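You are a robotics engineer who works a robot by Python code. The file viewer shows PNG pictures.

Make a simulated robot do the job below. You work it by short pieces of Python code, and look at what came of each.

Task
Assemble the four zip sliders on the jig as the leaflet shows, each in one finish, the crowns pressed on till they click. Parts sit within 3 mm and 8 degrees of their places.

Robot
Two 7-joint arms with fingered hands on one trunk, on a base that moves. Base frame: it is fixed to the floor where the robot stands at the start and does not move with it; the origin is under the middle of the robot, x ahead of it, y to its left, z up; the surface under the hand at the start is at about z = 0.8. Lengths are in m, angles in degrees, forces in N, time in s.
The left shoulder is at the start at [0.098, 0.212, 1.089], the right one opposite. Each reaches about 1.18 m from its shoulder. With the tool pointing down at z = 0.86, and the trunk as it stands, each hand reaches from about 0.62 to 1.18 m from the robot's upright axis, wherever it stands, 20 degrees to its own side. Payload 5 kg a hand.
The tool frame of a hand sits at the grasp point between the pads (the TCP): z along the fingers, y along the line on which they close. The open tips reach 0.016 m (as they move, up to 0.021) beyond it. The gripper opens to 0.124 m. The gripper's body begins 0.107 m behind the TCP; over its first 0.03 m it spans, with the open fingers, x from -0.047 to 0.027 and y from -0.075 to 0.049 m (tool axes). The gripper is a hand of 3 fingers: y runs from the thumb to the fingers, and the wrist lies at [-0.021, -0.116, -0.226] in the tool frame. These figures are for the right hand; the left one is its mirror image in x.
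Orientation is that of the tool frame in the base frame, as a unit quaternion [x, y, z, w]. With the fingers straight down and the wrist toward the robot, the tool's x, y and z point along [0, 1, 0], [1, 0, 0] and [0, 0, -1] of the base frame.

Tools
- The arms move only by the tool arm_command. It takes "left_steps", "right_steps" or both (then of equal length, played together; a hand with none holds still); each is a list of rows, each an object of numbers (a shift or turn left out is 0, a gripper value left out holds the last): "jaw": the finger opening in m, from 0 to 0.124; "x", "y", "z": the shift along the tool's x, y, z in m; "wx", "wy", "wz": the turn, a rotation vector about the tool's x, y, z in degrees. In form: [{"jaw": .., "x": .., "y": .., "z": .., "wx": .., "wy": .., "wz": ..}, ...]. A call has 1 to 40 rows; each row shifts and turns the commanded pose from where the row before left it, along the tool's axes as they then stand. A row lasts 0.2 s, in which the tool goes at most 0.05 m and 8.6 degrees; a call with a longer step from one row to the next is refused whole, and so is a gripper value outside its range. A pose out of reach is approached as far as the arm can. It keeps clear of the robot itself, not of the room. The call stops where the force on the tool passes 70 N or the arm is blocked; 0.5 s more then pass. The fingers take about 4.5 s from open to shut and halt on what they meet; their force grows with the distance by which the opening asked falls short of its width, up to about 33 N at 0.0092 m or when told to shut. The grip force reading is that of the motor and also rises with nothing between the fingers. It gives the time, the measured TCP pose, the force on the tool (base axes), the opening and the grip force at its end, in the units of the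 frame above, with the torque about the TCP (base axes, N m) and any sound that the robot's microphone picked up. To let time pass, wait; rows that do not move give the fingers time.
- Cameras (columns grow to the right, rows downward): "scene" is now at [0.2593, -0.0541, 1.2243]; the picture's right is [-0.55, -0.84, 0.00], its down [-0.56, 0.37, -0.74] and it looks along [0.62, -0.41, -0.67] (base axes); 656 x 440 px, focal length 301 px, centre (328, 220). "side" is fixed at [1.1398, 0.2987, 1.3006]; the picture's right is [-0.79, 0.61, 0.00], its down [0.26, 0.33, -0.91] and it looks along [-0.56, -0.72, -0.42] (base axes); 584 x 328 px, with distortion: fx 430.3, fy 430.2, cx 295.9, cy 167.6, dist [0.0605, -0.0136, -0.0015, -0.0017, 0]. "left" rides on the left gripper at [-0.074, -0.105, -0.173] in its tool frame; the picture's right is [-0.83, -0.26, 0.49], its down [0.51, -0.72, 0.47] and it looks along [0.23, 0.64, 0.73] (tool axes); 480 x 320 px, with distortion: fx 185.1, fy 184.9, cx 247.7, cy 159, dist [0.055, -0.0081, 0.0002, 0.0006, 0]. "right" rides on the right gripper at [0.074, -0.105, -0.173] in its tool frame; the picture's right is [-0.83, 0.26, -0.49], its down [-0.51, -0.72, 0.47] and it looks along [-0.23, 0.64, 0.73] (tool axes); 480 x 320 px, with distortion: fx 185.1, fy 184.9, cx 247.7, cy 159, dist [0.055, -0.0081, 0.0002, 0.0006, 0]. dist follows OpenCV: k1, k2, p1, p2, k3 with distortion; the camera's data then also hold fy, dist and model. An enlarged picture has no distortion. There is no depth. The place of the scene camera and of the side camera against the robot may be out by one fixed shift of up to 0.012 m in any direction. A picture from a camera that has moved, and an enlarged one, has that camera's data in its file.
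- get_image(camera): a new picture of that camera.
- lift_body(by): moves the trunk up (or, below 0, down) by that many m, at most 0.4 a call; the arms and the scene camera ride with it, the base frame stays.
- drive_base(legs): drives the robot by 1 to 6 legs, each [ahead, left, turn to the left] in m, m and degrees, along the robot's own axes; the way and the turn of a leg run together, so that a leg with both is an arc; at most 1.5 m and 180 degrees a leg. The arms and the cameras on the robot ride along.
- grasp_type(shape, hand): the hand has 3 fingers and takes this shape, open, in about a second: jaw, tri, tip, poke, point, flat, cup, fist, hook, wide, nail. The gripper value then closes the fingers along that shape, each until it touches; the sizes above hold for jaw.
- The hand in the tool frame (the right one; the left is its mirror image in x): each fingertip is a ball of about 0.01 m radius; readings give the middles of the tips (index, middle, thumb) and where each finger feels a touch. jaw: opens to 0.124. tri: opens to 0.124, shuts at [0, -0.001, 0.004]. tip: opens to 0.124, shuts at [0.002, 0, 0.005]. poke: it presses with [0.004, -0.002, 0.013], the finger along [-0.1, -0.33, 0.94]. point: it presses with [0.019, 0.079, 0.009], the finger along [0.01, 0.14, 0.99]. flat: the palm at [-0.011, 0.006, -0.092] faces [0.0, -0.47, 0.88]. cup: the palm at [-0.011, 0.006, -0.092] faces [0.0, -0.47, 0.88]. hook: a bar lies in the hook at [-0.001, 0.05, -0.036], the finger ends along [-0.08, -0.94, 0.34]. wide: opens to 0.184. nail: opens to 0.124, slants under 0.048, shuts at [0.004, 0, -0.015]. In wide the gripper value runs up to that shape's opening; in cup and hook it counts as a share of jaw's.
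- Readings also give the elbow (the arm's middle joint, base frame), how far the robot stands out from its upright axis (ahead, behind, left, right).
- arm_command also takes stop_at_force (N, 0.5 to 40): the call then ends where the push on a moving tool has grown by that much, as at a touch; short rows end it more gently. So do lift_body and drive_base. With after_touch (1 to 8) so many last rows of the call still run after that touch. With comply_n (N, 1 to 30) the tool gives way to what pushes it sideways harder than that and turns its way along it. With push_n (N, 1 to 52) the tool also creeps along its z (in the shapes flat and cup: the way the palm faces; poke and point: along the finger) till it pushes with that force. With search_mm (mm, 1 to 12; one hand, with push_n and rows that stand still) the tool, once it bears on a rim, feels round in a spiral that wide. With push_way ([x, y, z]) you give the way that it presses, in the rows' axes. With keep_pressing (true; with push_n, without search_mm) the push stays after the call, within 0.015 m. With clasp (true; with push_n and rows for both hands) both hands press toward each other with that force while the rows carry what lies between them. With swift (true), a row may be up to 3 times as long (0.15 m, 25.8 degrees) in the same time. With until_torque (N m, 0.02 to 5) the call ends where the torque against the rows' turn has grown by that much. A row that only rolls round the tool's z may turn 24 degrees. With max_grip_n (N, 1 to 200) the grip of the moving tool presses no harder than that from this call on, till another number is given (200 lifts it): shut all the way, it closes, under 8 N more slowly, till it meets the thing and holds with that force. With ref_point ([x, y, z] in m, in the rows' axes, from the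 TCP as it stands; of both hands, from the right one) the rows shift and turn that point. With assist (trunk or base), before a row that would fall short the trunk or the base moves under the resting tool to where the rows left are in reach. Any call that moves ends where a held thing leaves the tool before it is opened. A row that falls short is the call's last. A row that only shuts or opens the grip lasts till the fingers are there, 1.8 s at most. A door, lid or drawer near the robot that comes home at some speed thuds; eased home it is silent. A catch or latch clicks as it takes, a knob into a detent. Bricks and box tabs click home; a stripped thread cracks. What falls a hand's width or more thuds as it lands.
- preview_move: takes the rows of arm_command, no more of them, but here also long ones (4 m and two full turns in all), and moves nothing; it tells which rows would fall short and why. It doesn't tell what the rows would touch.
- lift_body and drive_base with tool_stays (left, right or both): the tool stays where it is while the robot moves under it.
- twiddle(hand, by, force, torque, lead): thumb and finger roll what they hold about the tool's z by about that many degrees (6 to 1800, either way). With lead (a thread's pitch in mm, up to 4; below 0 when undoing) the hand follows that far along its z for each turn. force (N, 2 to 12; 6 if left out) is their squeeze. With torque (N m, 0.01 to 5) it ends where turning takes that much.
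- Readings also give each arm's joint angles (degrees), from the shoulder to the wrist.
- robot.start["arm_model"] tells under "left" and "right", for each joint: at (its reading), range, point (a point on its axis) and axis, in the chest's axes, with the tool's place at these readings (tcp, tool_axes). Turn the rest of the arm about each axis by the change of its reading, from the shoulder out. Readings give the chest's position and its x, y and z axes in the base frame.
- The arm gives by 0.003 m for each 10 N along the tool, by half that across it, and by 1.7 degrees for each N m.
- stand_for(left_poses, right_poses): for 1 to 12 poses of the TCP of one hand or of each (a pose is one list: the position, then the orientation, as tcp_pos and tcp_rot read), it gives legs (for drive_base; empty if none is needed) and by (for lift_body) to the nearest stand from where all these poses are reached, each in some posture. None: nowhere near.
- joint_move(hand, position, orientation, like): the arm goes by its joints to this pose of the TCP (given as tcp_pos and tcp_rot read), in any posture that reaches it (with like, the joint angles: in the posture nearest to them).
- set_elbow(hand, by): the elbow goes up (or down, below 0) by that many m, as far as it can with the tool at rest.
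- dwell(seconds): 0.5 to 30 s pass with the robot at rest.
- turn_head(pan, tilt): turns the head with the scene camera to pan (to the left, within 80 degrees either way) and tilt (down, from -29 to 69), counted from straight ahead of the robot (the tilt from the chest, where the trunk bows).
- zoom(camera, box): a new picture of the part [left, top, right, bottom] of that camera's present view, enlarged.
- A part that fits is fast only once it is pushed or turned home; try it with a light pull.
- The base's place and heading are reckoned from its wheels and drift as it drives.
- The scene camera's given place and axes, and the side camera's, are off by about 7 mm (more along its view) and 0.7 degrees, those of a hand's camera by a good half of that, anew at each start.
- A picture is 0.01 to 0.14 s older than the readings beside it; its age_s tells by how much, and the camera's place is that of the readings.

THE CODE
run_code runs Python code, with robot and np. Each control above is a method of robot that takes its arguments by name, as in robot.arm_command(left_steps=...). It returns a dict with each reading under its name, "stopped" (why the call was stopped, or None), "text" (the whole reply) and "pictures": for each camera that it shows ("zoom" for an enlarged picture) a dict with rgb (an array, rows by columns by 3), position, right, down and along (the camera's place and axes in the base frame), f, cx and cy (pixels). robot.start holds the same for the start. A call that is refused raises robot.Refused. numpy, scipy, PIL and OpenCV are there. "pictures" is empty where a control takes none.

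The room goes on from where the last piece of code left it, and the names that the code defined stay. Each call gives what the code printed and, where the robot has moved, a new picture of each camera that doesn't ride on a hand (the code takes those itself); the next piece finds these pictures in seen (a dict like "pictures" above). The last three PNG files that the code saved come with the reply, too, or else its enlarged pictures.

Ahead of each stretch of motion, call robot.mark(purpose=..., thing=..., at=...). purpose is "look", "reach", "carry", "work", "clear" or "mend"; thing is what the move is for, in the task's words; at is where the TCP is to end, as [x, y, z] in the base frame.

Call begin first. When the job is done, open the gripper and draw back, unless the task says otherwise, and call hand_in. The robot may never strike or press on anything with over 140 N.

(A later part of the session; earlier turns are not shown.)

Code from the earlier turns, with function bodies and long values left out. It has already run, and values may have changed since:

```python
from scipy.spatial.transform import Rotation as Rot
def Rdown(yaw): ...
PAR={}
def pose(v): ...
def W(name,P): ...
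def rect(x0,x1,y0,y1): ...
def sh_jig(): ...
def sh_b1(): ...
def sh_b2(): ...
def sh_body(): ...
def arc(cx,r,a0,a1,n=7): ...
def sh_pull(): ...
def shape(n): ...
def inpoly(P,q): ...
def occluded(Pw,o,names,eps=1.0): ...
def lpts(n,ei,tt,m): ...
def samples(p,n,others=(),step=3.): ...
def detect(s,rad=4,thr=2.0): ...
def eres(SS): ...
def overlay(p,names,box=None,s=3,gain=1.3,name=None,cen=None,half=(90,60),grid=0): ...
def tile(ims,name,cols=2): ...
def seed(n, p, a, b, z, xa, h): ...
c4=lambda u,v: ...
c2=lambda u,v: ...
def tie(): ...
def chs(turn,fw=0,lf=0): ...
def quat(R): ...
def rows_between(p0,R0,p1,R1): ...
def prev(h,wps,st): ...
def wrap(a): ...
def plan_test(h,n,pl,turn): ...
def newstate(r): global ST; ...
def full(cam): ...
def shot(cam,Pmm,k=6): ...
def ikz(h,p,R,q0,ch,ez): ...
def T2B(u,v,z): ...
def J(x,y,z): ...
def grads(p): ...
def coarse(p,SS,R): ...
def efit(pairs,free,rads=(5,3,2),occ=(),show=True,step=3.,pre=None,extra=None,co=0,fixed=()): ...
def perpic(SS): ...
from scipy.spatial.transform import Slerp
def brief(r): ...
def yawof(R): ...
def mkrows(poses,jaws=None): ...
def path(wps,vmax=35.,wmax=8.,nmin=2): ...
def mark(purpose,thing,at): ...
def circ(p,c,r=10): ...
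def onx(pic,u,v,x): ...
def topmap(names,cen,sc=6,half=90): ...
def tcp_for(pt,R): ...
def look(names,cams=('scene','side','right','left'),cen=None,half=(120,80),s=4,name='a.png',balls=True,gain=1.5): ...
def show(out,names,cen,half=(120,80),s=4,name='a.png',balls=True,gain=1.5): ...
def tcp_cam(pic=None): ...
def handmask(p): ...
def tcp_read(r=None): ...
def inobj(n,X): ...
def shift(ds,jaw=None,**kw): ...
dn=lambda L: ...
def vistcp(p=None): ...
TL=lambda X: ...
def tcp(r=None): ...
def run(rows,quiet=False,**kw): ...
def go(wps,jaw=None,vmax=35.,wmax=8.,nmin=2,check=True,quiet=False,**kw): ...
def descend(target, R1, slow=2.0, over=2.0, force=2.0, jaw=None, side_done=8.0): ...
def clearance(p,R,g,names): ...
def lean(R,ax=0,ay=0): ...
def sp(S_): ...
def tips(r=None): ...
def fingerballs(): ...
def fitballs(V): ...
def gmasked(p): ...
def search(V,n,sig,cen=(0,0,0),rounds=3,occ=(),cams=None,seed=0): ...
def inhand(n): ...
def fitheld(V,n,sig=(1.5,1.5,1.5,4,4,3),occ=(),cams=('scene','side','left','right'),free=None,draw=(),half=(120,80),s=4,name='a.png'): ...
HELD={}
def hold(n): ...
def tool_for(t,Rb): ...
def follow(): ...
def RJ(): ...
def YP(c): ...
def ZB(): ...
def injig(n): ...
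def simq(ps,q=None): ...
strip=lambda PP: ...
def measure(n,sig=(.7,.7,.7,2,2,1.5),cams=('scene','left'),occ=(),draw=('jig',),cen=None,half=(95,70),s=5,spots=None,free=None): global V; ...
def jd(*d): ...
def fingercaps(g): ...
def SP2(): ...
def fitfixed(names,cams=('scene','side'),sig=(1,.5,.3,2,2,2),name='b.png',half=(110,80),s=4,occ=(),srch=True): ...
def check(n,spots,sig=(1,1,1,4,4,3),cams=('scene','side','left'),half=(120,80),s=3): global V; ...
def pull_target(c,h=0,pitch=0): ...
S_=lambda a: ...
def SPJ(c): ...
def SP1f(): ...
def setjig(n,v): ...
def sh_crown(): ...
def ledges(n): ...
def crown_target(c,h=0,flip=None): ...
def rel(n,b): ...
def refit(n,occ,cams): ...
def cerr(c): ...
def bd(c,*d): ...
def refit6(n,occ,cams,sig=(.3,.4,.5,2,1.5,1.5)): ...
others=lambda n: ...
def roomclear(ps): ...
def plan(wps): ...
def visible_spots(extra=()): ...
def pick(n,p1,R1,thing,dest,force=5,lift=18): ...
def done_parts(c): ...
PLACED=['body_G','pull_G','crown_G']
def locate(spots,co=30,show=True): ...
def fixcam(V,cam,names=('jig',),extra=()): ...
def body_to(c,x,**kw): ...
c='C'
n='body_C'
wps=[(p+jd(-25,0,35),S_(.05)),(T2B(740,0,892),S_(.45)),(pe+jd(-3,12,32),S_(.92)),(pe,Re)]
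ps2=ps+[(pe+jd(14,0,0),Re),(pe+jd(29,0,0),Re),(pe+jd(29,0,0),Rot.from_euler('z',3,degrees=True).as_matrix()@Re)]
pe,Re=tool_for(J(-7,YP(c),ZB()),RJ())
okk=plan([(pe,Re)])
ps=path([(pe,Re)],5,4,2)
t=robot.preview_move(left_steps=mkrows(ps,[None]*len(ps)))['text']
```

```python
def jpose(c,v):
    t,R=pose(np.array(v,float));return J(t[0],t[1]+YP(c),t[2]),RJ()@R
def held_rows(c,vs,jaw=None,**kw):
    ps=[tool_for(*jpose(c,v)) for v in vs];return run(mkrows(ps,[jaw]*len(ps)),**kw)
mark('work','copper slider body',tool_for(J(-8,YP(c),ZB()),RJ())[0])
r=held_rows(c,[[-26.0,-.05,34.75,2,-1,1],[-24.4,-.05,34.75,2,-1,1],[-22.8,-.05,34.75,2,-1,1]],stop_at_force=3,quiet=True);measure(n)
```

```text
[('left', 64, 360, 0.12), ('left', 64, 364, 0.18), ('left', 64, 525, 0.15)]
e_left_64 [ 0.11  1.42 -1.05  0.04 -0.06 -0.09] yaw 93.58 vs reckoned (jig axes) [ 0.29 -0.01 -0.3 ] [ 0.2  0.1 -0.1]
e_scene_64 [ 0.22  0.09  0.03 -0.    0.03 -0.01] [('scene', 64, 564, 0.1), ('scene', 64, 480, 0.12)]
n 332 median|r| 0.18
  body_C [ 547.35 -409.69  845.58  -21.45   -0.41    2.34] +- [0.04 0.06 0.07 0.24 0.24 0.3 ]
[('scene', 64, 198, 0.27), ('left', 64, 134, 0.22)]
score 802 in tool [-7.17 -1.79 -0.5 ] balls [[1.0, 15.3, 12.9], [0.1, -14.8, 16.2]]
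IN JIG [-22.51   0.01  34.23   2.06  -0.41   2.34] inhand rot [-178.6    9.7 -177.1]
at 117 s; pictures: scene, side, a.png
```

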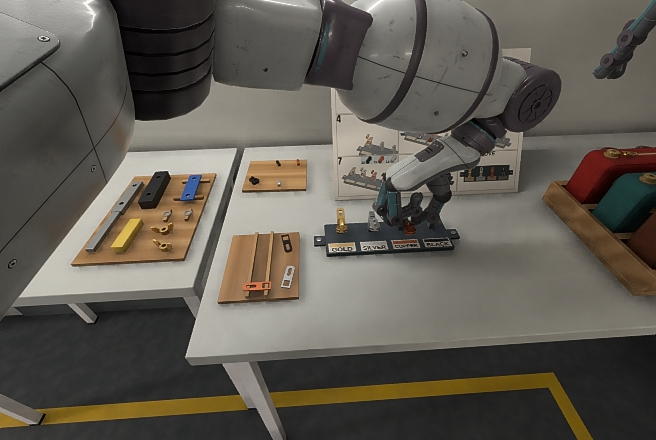

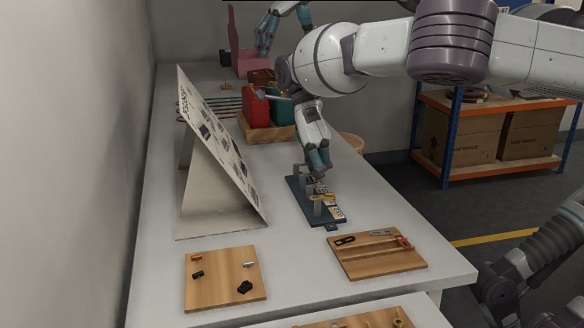

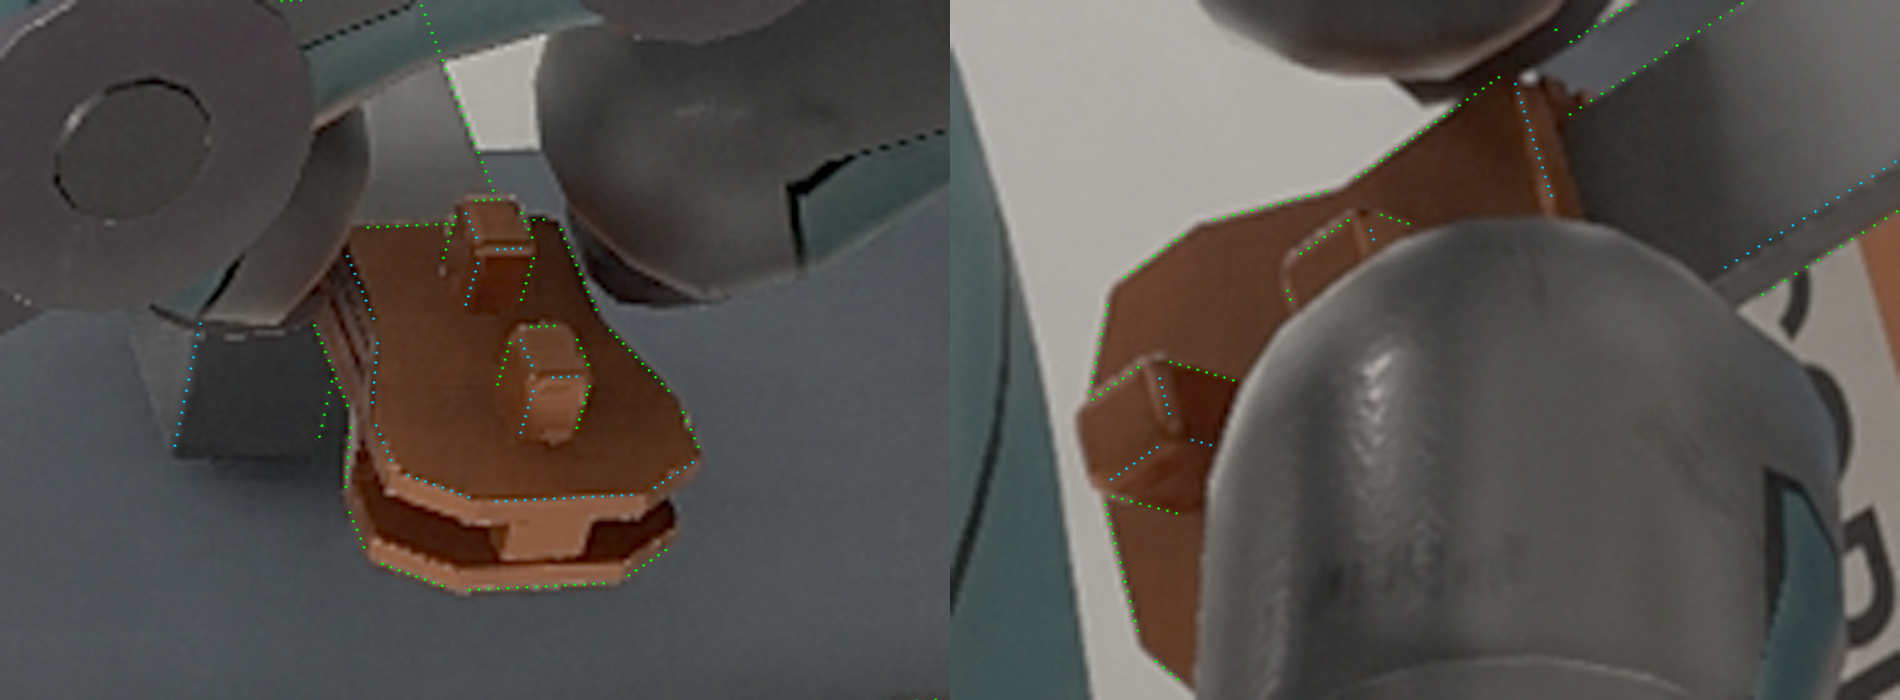

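```python
v0=injig(n);v1=np.array([-7.5,0,34.55,.3,-.2,1.5])
vs=[]
for a in np.linspace(0,1,8)[1:]:
    b=min(1,a*2.5);v=v0+(v1-v0)*b;v[0]=v0[0]+(v1[0]-v0[0])*a;vs.append(v)
r=held_rows(c,vs,stop_at_force=5);measure(n,(1.5,.7,.7,2,2,2))
```

```text
t: 118.7
left_tcp_pos: [0.5562, -0.4118, 0.8472]
left_tcp_rot: [0.188, 0.979, 0.002, -0.082]
left_ft_force: [0.4, 1.0, 0.4]
left_torque: [0.02, 0.0, 0.0]
left_finger_gap: 0.0073
left_grip_force: 5.0
left_fingertips: [[-0.0065, 0.0136, -0.0131], [0.0114, -0.0043, -0.0691], [-0.0025, -0.0176, -0.0157]]
left_touch: [[0.0001, 0.0052, -0.0054], -, [0.001, -0.0086, -0.0058]]
left_joint angles: [135.3, -7.5, -103.4, 74.5, 103.3, -115.1, 164.9]
left_elbow: [0.5696, -0.0839, 1.1551]
left joints allow a turn about the tool's z of: [320.0, -30.0]
chest position: [0.0774, -0.0282, 1.0998]
stopped: None
[('left', 65, 290, 0.19), ('left', 65, 354, 0.28), ('left', 65, 416, 0.19)]
e_left_65 [-0.39  1.07 -1.6   0.16 -0.   -0.04] yaw 91.91 vs reckoned (jig axes) [-0.6  -0.35  0.58] [-0.23 -0.14  0.1 ]
e_scene_65 [ 0.07  0.17  0.06 -0.01  0.02 -0.01] [('scene', 65, 648, 0.11), ('scene', 65, 501, 0.11)]
n 293 median|r| 0.18
  body_C [ 558.65 -415.33  846.01  -26.01    0.4    -2.19] +- [0.06 0.06 0.07 0.25 0.28 0.32]
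[('scene', 65, 194, 0.3), ('left', 65, 99, 0.18)]
score 728 in tool [-5.47 -2.04  0.29] balls [[1.6, 14.9, 13.7], [1.5, -14.9, 16.3]]
IN JIG [-9.89 -0.65 34.65 -2.5   0.4  -2.19] inhand rot [-175.6    8.8  180. ]
at 119 s; pictures: scene, side, a.png
```

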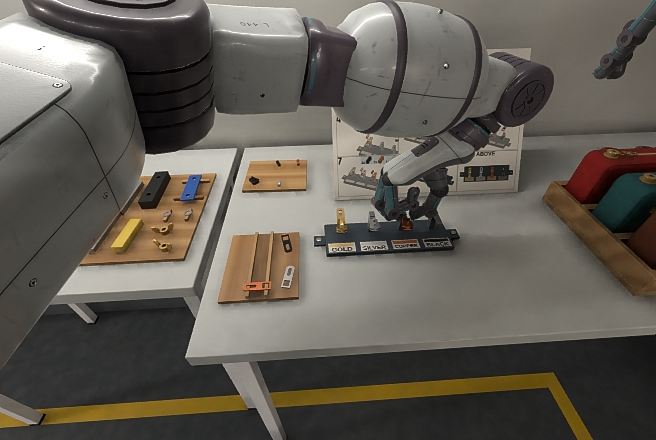

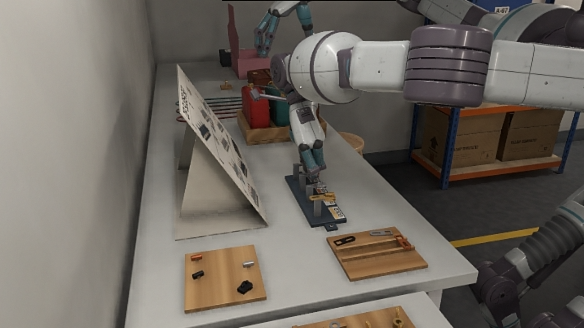

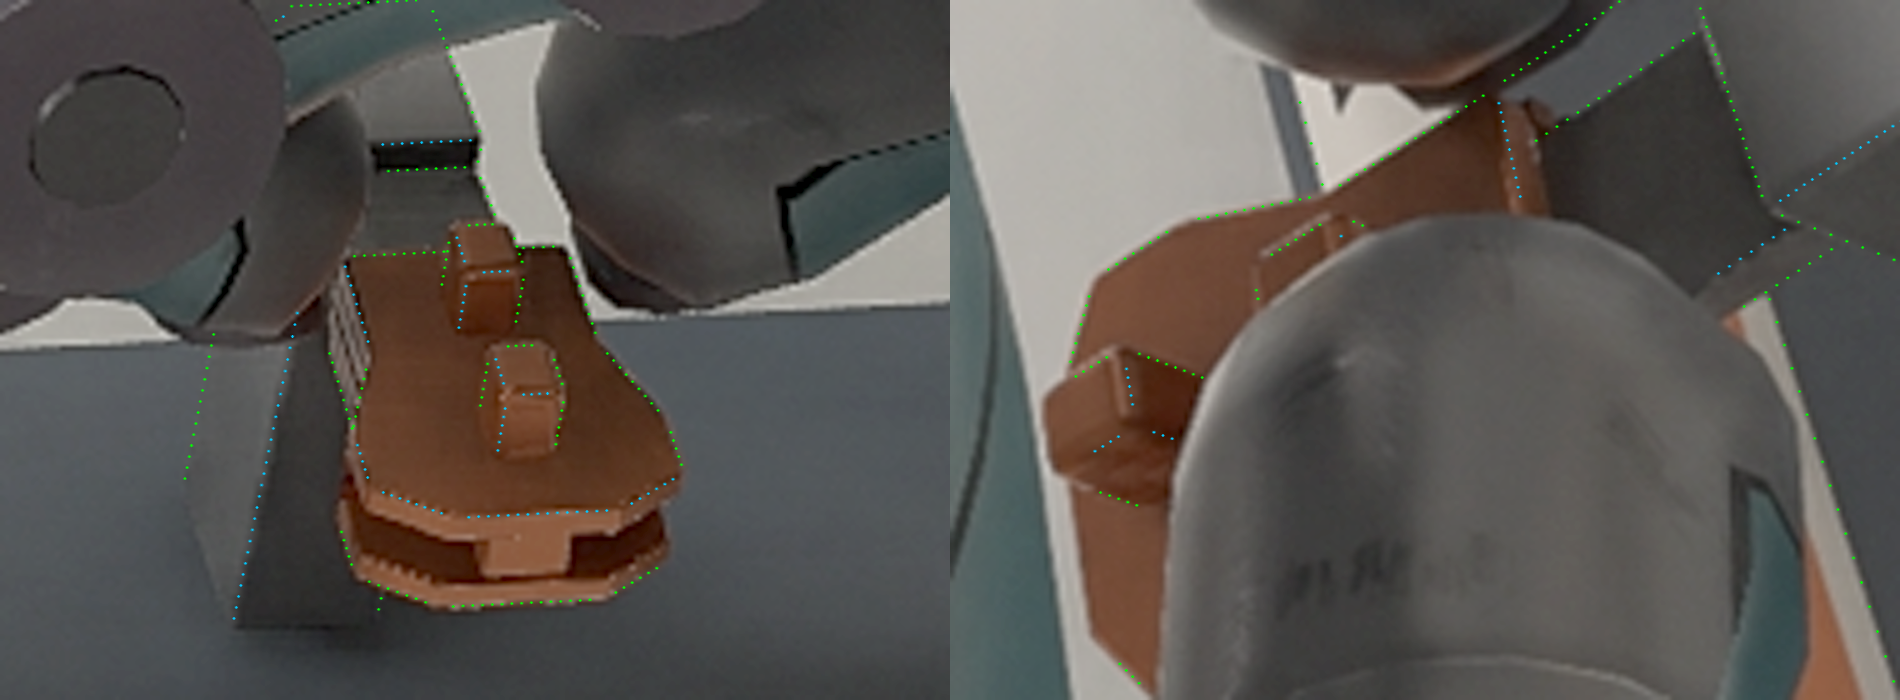

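```python
r=shift([jd(1.2,.35,-.15),jd(1.2,.2,-.05)],stop_at_force=5);measure(n,(1.5,.7,.7,2,2,2))
```

```text
t: 119.5
left_tcp_pos: [0.558, -0.4125, 0.8467]
left_tcp_rot: [0.188, 0.979, 0.002, -0.082]
left_ft_force: [-0.9, 0.0, -0.2]
left_torque: [0.02, 0.03, 0.0]
left_finger_gap: 0.0073
left_grip_force: 4.8
left_fingertips: [[-0.0065, 0.0136, -0.0131], [0.0114, -0.0043, -0.0691], [-0.0025, -0.0176, -0.0157]]
left_touch: [[0.0002, 0.0061, -0.0045], -, [0.0026, -0.0088, -0.0059]]
left_joint angles: [135.3, -7.6, -103.4, 74.1, 103.1, -115.1, 164.5]
left_elbow: [0.5687, -0.0878, 1.1513]
left joints allow a turn about the tool's z of: [320.0, -30.0]
chest position: [0.0772, -0.0282, 1.0998]
stopped: None
[('left', 66, 275, 0.27), ('left', 66, 347, 0.29), ('left', 66, 384, 0.18)]
e_left_66 [-1.29  0.19  0.39  0.18  0.07 -0.05] yaw 91.88 vs reckoned (jig axes) [-0.05 -0.55  0.29] [-0.01 -0.04 -0.03]
e_scene_66 [ 0.18  0.19  0.08 -0.01  0.02 -0.02] [('scene', 66, 674, 0.11), ('scene', 66, 503, 0.12)]
n 276 median|r| 0.18
  body_C [ 560.42 -416.09  846.07  -24.95    0.36   -2.57] +- [0.07 0.06 0.08 0.25 0.3  0.34]
[('scene', 66, 190, 0.27), ('left', 66, 86, 0.18)]
score 699 in tool [-5.06 -2.01  0.39] balls [[2.3, 14.5, 13.9], [1.4, -15.0, 16.5]]
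IN JIG [-7.96 -0.64 34.72 -1.44  0.36 -2.57] inhand rot [-176.7    8.9  179.4]
at 120 s; pictures: scene, side, a.png
```

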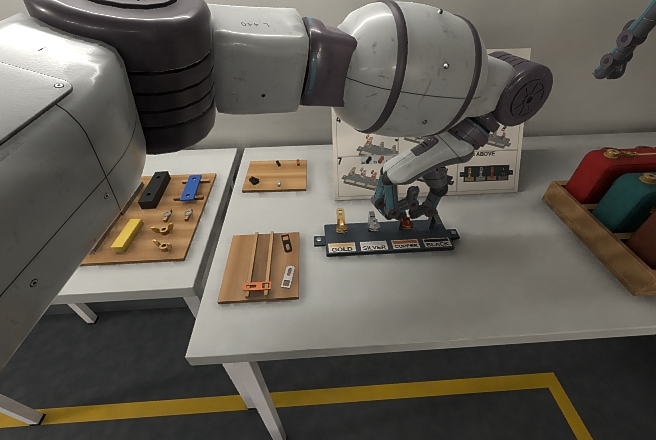

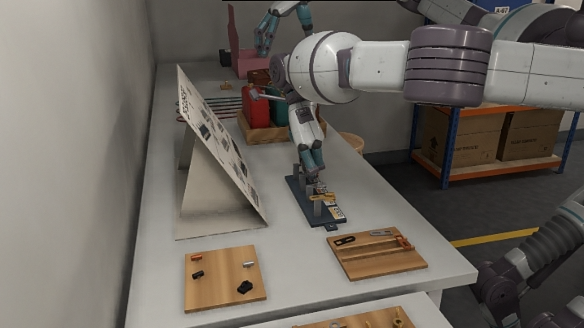

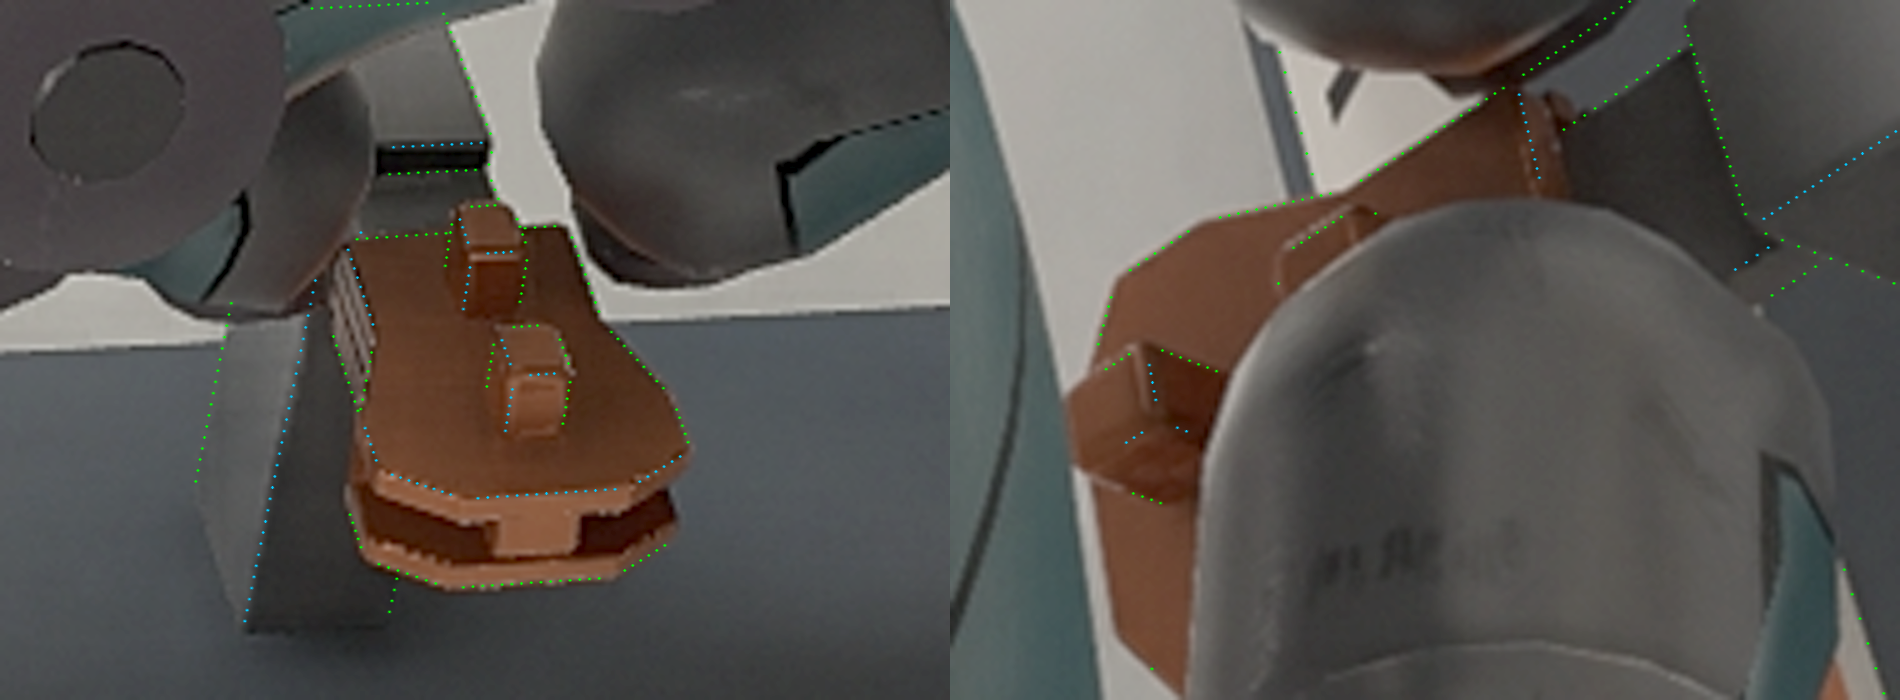

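```python
mark('clear','copper slider body',tcp()[0]+[0,0,20])
r=shift([jd(.3,-.4,0)],jaw=0.02,quiet=True);HELD.clear();PLACED.append('body_C')
locate(SPJ('C'));fitfixed(['body_C'],cams=('scene','left'),half=(95,70),s=4,name='a.png')
n='body_K';BW=np.array([15.0,-1.3,-1.0])
R1=Rdown(PAR[n][3]-87);p1=W(n,[-15,0,0])-R1@np.array([0,-1.3,-1.0]);print(p1,yawof(R1),clearance(p1,R1,25,others(n)))
p,R=tcp();sl=Slerp([0,1],Rot.from_matrix([R,R1]))
wps=[(p+[0,0,22],S_(.0)),(p+jd(8,25,48),S_(.12)),(T2B(745,15,895),S_(.55)),(p1+jd(-12,-12,42),S_(.93)),(p1+[0,0,14.5],R1)]
for w in wps: print(np.round(inobj('jig',w[0]),1),round(yawof(w[1]),1))
plan(wps);ps=path(wps,30,8,2);print(len(ps),robot.preview_move(left_steps=mkrows(ps,[None]*len(ps)))['text'])
for q in ps: print(np.round(inobj('jig',q[0]),1),round(yawof(q[1]),1))
```

```text
[('left', 67, 266, 0.22), ('left', 67, 330, 0.34), ('left', 67, 397, 0.18)]
e_left_67 [-1.25  0.22  0.38  0.17  0.06 -0.04] yaw 91.88 vs reckoned (jig axes) [-0.14  0.37 -0.02] [-0.01 -0.   -0.  ]
e_scene_67 [ 0.01  0.03  0.    0.01  0.   -0.  ] [('scene', 67, 670, 0.12)]
[('scene', 67, 198, 0.31), ('left', 67, 113, 0.23)]
body_C IN JIG [-7.94 -0.22 34.41 -0.89  0.34  0.66]
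[ 865.1641 -214.0316  808.0521] -44.38145524188977 {}
[-12.8 -28.8  57.9] 91.9
[-4.8 -3.8 83.9] 75.6
[ 57.2 141.2  83.6] 16.9
[178.9 264.2  38.7] -34.9
[190.9 276.2  11.2] -44.4
room [179, 107, 72, 93] q [ 131.   38. -103.   85.   97.  -44.   -3.] min elbow z 1.12 True
19 every row is in reach
left fingertips at the last pose, as now bent (base frame): [[0.87, -0.234, 0.835], [0.878, -0.206, 0.879], [0.856, -0.196, 0.837]]
[-12.8 -28.8  50.6] 91.9
[-11.4 -24.2  70.7] 86.3
[-6.6 -9.2 82.8] 78.3
[-1.4  6.2 83.9] 70.4
[ 4.4 23.7 83.8] 62.5
[11.1 43.3 83.8] 54.5
[18.6 64.1 83.8] 46.5
[27.3 85.6 83.8] 38.6
[ 37.1 106.9  83.7] 30.6
[ 48.2 127.3  83.7] 22.7
[ 60.9 146.3  83.5] 14.7
[ 77.5 166.2  81.5] 6.7
[ 97.4 187.1  77.2] -1.2
[118.9 208.1  70.9] -9.2
[140.3 228.1  62.7] -17.1
[159.8 246.1  52.8] -25.0
[175.7 261.1  41.6] -32.9
[186.9 272.2  22.9] -40.9
[190.9 276.2  11.2] -44.4
at 121 s; pictures: scene, side, a.png
```

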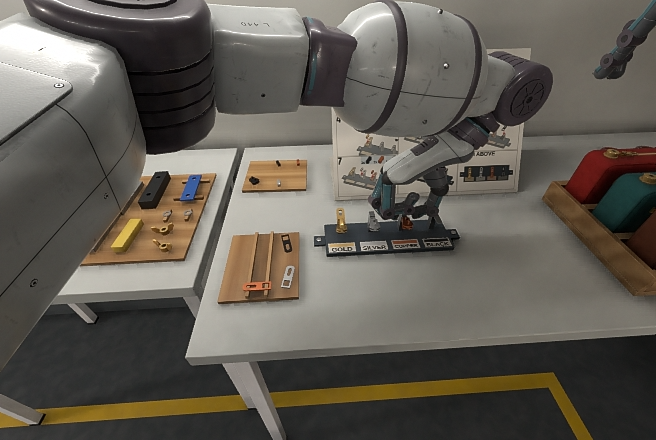

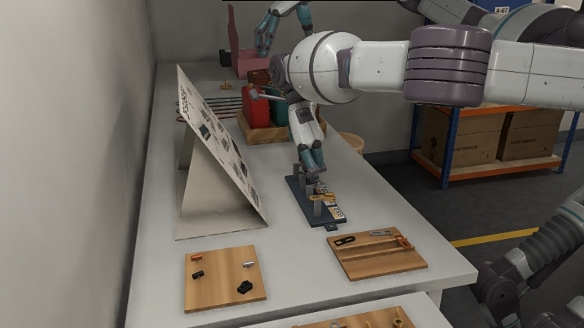

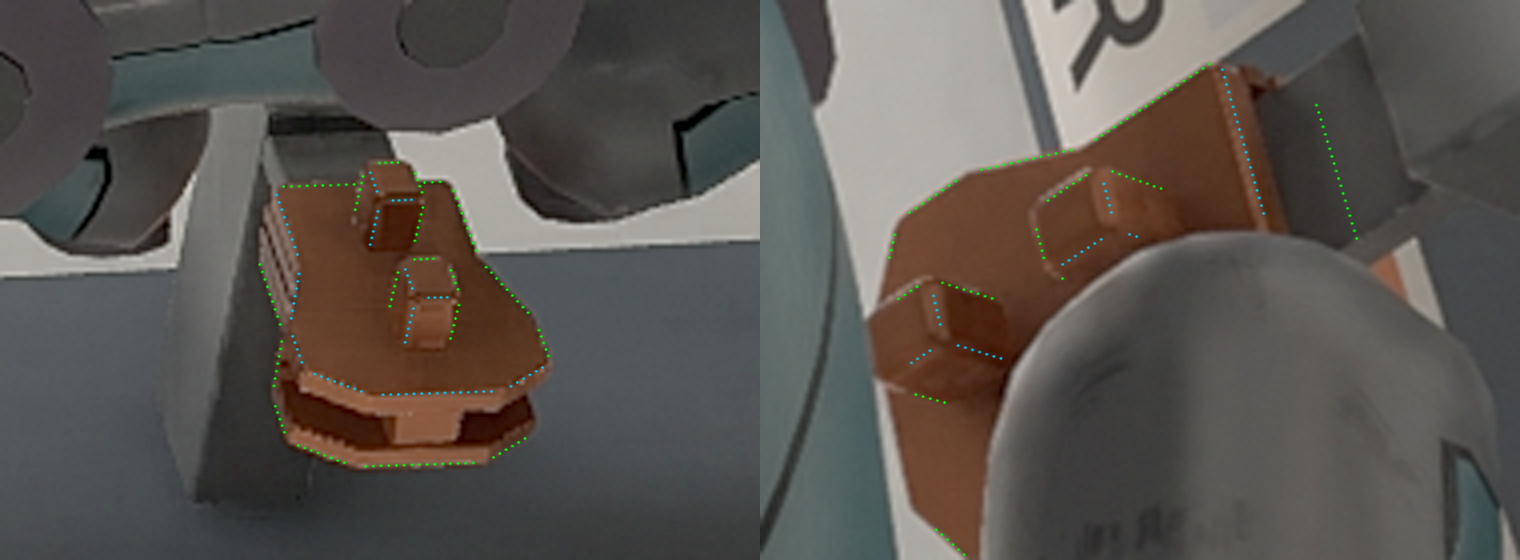

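```python
mark('reach','black slider body',p1)
r=go(wps,jaw=0.025,vmax=30,wmax=8)
locate(visible_spots());V=look([n],cams=('scene','side','right','left'),cen=W(n,[-12,0,8]),s=3);print(np.round((p1-tcp()[0])@R1,2))
```

```text
t: 125.3
left_tcp_pos: [0.8665, -0.2146, 0.8216]
left_tcp_rot: [0.982, 0.191, 0.0, 0.001]
left_ft_force: [-0.2, -0.4, -0.4]
left_torque: [-0.04, 0.01, -0.01]
left_finger_gap: 0.0238
left_grip_force: 0.0
left_fingertips: [[-0.0046, 0.0231, -0.0142], [0.0133, -0.0048, -0.0566], [-0.003, -0.0229, -0.016]]
left_joint angles: [130.3, 38.4, -101.5, 84.6, 96.5, -44.5, -3.7]
left_elbow: [0.6285, 0.2819, 1.1087]
left joints allow a turn about the tool's z of: [140.0, -190.0]
chest position: [0.0772, -0.0282, 1.0995]
stopped: None
rows 19 read err mm [ 1.07 -3.12 -0.42] deg [-0.04  0.   -0.19]
[('left', 68, 155, 0.43), ('left', 68, 198, 0.35), ('left', 68, 123, 0.41), ('left', 68, 196, 0.39)]
e_left_68 [ 0.13 -0.74  0.46 -0.02 -0.07  0.2 ] yaw -44.37 vs reckoned (jig axes) [ 2.94 -2.6   0.2 ] [-0.02 -0.08  0.01]
[-0.2  -3.92 14.7 ]
at 125 s; pictures: scene, side, a.png
```

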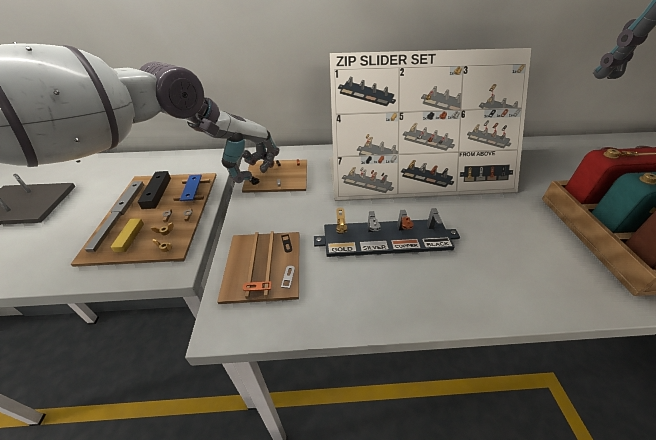

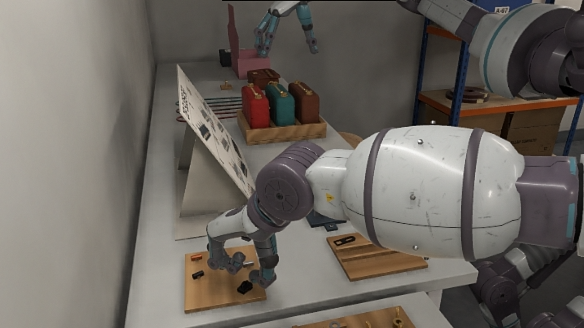

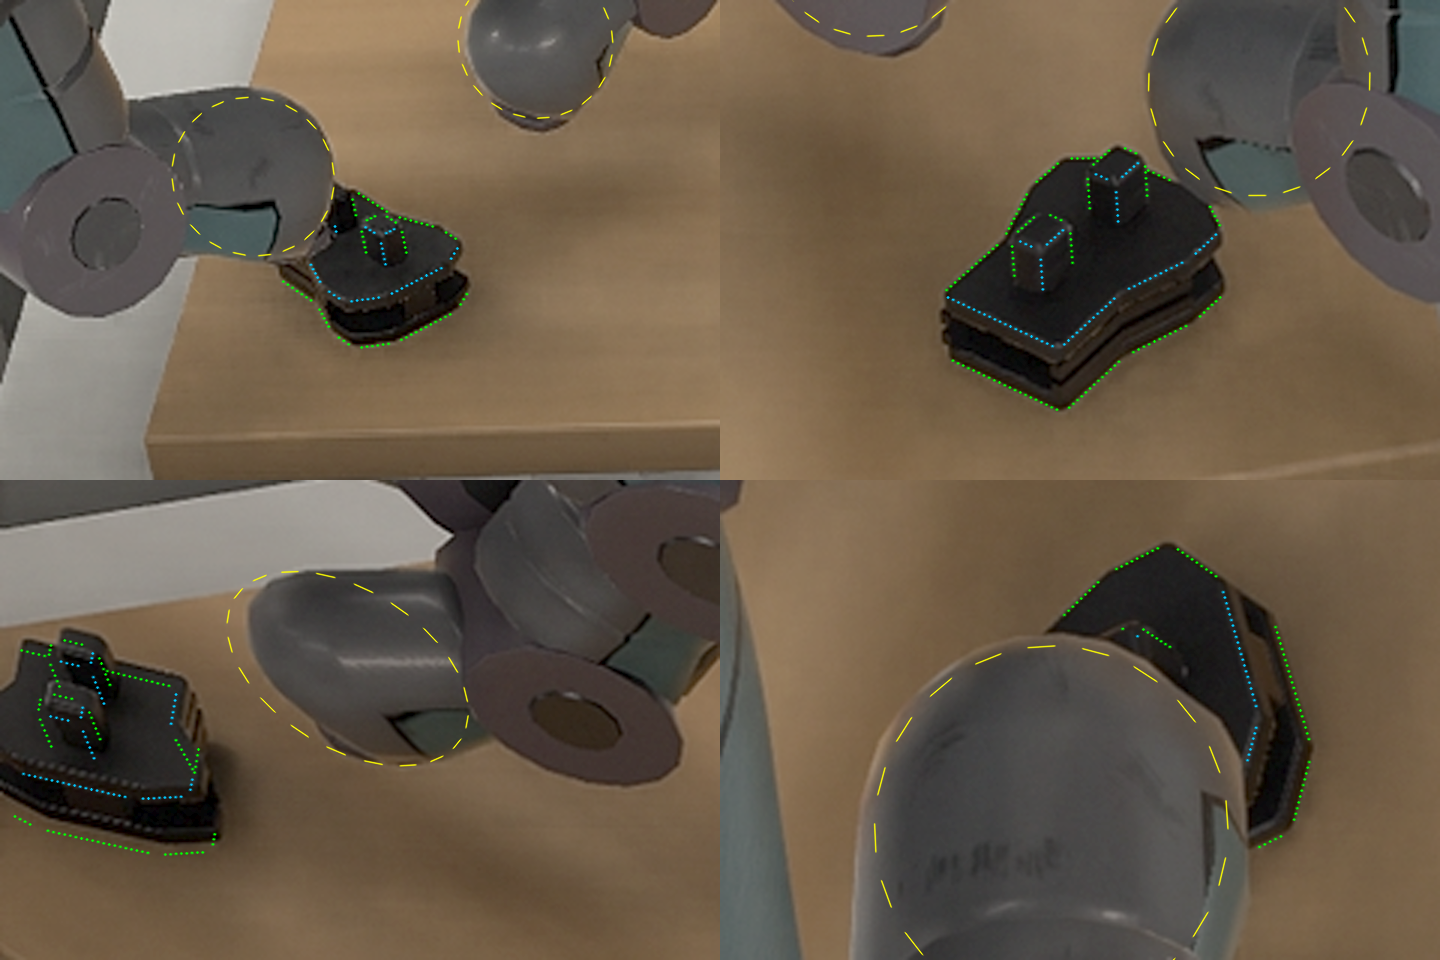

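```python
ok=pick('body_K',p1,R1,'black slider body',J(-23,-90,34));print(ok)
if ok: check('body_K',visible_spots(),(1.2,1,1,4,4,3))
```

```text
rows 5 read err mm [ 0.55  2.05 -0.34] deg [ 0.2   0.08 -0.1 ]
{'left_touch': [[-0.0037, 0.0075, -0.0062], None, [-0.0022, -0.011, -0.0076]], 'left_finger_gap': 0.0102, 'left_grip_force': 4.9, 'left_mean force': [0.13, -0.07, 0.27]}
t: 129.5
left_tcp_pos: [0.8649, -0.21, 0.8233]
left_tcp_rot: [0.982, 0.191, -0.001, 0.0]
left_ft_force: [-0.4, 0.3, -0.2]
left_torque: [0.0, 0.0, -0.02]
left_finger_gap: 0.01
left_grip_force: 4.7
left_fingertips: [[-0.0062, 0.014, -0.0133], [0.013, -0.0047, -0.0689], [-0.0021, -0.0183, -0.0164]]
left_touch: [[-0.0022, 0.0074, -0.0068], -, [-0.0022, -0.0112, -0.0071]]
left_joint angles: [130.9, 39.0, -101.9, 85.3, 96.6, -44.6, -3.4]
left_elbow: [0.6254, 0.2853, 1.1135]
left joints allow a turn about the tool's z of: [140.0, -190.0]
chest position: [0.0783, -0.0283, 1.0983]
stopped: None
True
[('left', 71, 97, 0.35), ('left', 71, 195, 0.21), ('left', 71, 75, 0.46), ('left', 71, 189, 0.25)]
e_left_71 [ 0.28 -1.57 -0.16  0.03 -0.16  0.12] yaw -44.36 vs reckoned (jig axes) [-0.38  0.66 -1.78] [ 0.1  -0.03  0.02]
n 435 median|r| 0.20
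  body_K [ 878.09 -208.12  825.32   14.65   -0.19   -0.78] +- [0.04 0.06 0.06 0.27 0.27 0.29]
[('scene', 71, 82, 0.57), ('side', 71, 160, 0.22), ('left', 71, 193, 0.29)]
score 1068 in tool [14.    0.11 -1.03] balls [[-18.0, -16.6, 12.6], [-18.5, 15.9, 15.7]]
inhand rot [  7.4   0.1 179.2]
at 130 s; pictures: scene, side, a.png
```

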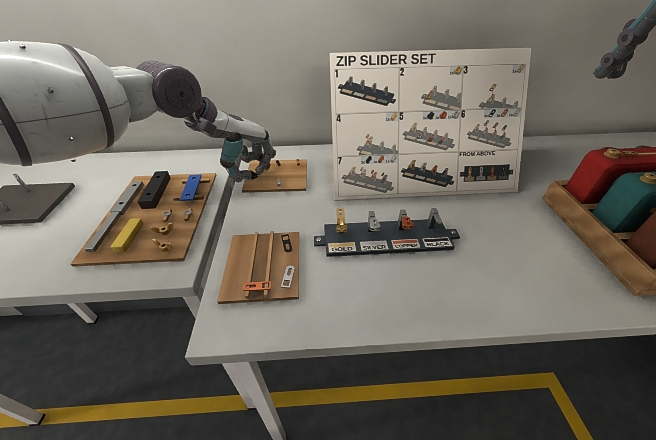

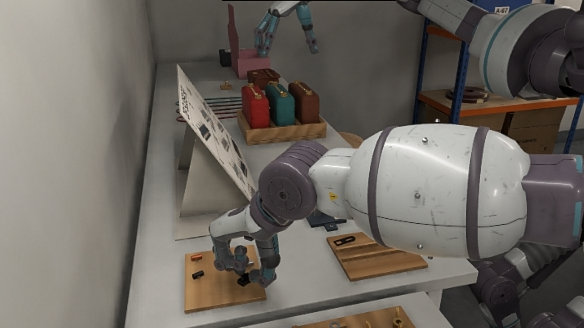

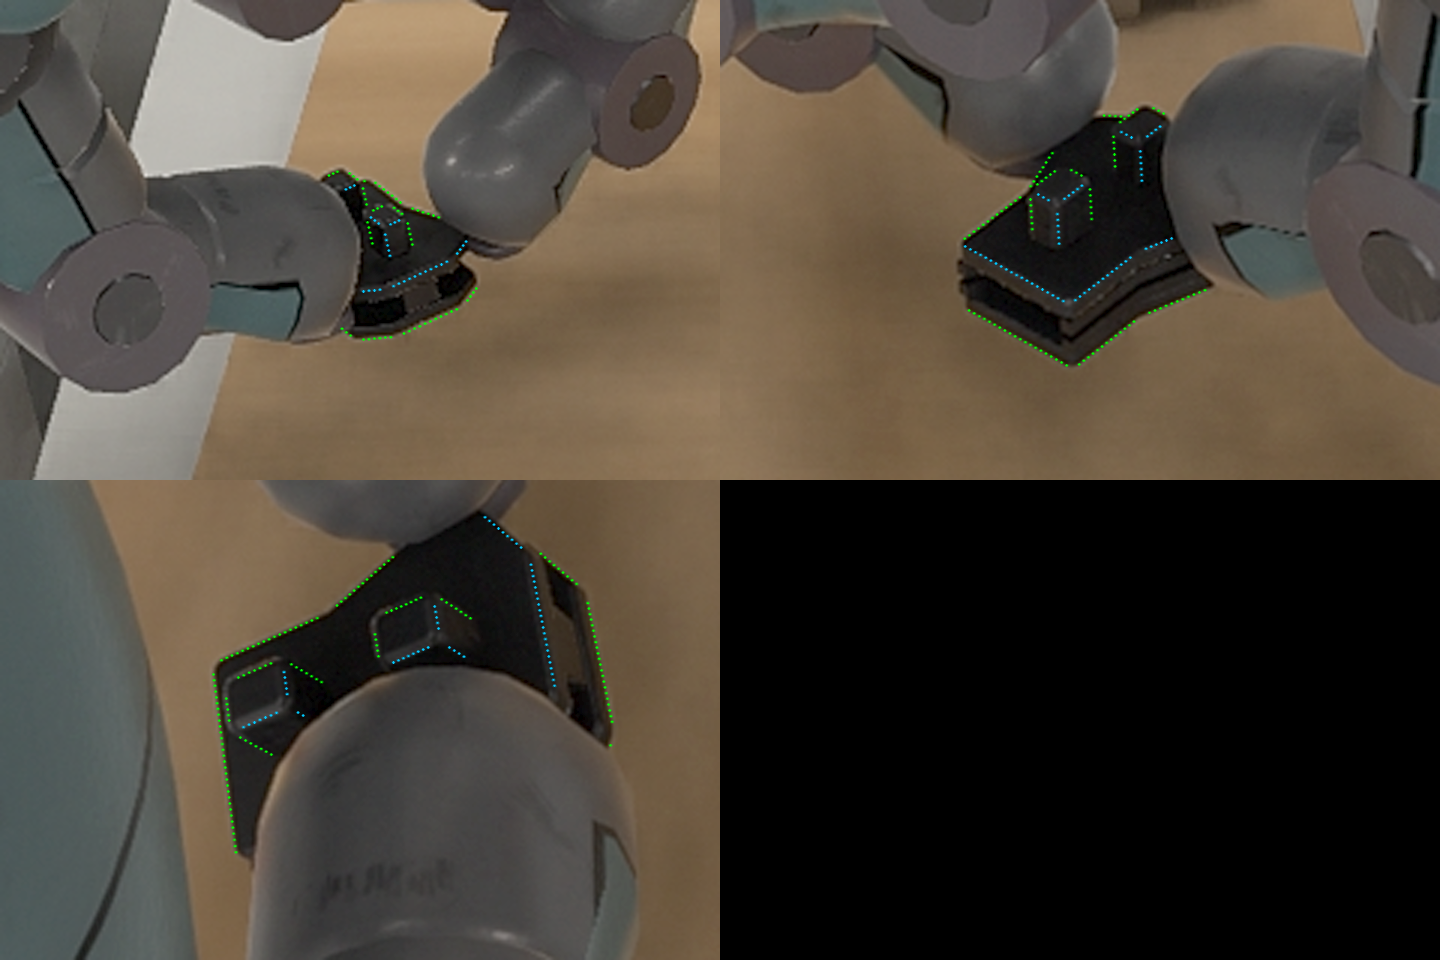

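```python
c='K';n='body_K';p,R=tcp()
pe,Re=tool_for(J(-35,YP(c),ZB()),RJ());sl=Slerp([0,1],Rot.from_matrix([R,Re]));print(yawof(Re),pe)
wps=[(p+jd(-25,-5,35),S_(.05)),(J(45,140,82),S_(.4)),(J(-42,-20,76),S_(.8)),(pe+jd(-3,8,26),S_(.96)),(pe,Re)]
for w in wps: print(np.round(inobj('jig',w[0]),1),round(yawof(w[1]),1))
plan(wps+[(pe+jd(28,0,0),Re)])
ps=path(wps,28,7,2);rows=mkrows(ps+[(pe+jd(28,0,0),Re)],[None]*(len(ps)+1));print(len(rows));print(robot.preview_move(left_steps=rows)['text'])
for q in ps: print(np.round(inobj('jig',q[0]),1),round(yawof(q[1]),1),clearance(q[0],q[1],14,PLACED))
for g in (14,20,24):print(g,clearance(pe+jd(27,0,0),Re,g,PLACED))
```

```text
-82.51322309515731 [ 498.5396 -455.7364  845.1617]
[165.5 271.9  47.9] -46.3
[ 45. 140.  82.] -59.6
[-42. -20.  76.] -74.9
[-51.9 -83.7  59.8] -81.0
[-48.9 -91.7  33.8] -82.5
room [188, 227, 68, 88] q [132.  13. -98.  96.  98. -47.  -5.] min elbow z 1.12 True
21
every row is in reach
left fingertips at the last pose, as now bent (base frame): [[0.515, -0.476, 0.861], [0.538, -0.465, 0.916], [0.528, -0.447, 0.863]]
[183.9 276.6  24.3] -44.9 {}
[168.5 273.1  45.7] -46.0 {}
[151.8 264.   55.1] -47.8 {}
[134.  249.4  62.9] -49.8 {}
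[115.7 230.6  69.5] -51.7 {}
[ 97.2 209.   74.8] -53.7 {}
[ 79.1 185.9  78.7] -55.6 {}
[ 61.7 162.7  81.1] -57.6 {}
[ 45.6 140.9  82. ] -59.5 {}
[ 30.4 119.6  81.9] -61.7 {}
[15.4 97.2 81.5] -64.0 {}
[ 1.  74.  80.9] -66.2 {}
[-12.3  50.2  80. ] -68.4 {}
[-24.3  26.1  78.9] -70.6 {}
[-34.5   1.9  77.5] -72.9 {}
[-42.7 -22.2  75.8] -75.1 {}
[-49.5 -51.2  71.9] -77.5 {}
[-52.7 -77.4  64.1] -80.0 {}
[-49.9 -89.1  47.3] -81.9 {}
[-48.9 -91.7  33.8] -82.5 {}
14 {}
20 {'body_C': 5.1}
24 {'body_C': 3.5}
at 130 s; pictures: scene, side
```

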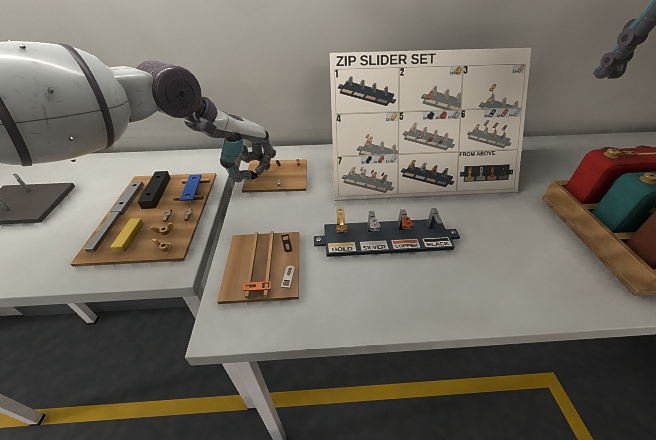

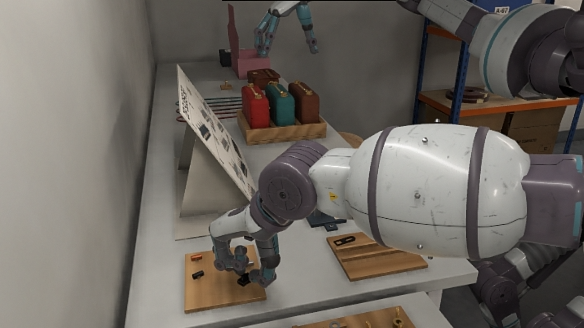

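```python
mark('carry','black slider body',pe+jd(27,0,0))
r=go(wps,vmax=28,wmax=7);measure(n)
```

```text
t: 134.1
left_tcp_pos: [0.4997, -0.4513, 0.8452]
left_tcp_rot: [0.99, -0.139, -0.003, -0.005]
left_ft_force: [0.0, 0.1, 0.3]
left_torque: [-0.01, -0.03, 0.0]
left_finger_gap: 0.0101
left_grip_force: 5.3
left_fingertips: [[-0.0062, 0.014, -0.0133], [0.013, -0.0047, -0.0689], [-0.0036, -0.019, -0.0157]]
left_touch: [[-0.004, 0.0086, -0.0068], -, [-0.0027, -0.0104, -0.0056]]
left_joint angles: [132.5, 14.1, -99.1, 100.6, 95.4, -45.0, -0.5]
left_elbow: [0.6359, 0.08, 1.1342]
left joints allow a turn about the tool's z of: [170.0, -170.0]
chest position: [0.0773, -0.0278, 1.1005]
stopped: None
rows 20 read err mm [-1.4   2.14  2.41] deg [-0.2   0.29  0.07]
[('left', 72, 55, 0.16), ('left', 72, 286, 0.08), ('left', 72, 272, 0.07)]
e_left_72 [-0.35  1.74 -0.22  0.14  0.14 -0.02] yaw -82.47 vs reckoned (jig axes) [-3.75  3.06  1.79] [-0.22  0.37  0.05]
e_scene_72 [ 0.23  0.13  0.07 -0.    0.03 -0.01] [('scene', 72, 432, 0.12), ('scene', 72, 563, 0.12)]
n 271 median|r| 0.29
  body_K [ 509.38 -453.93  847.81  -19.55    1.65    2.17] +- [0.08 0.17 0.21 0.28 0.28 0.32]
[('scene', 72, 113, 0.5), ('left', 72, 158, 0.34)]
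score 742 in tool [13.23 -1.23 -0.94] balls [[-19.1, -15.6, 13.5], [-18.1, 16.1, 14.4]]
IN JIG [-39.67   4.3   36.46   3.96   1.65   2.17] inhand rot [   3.5   -1.2 -178.5]
at 134 s; pictures: scene, side, a.png
```

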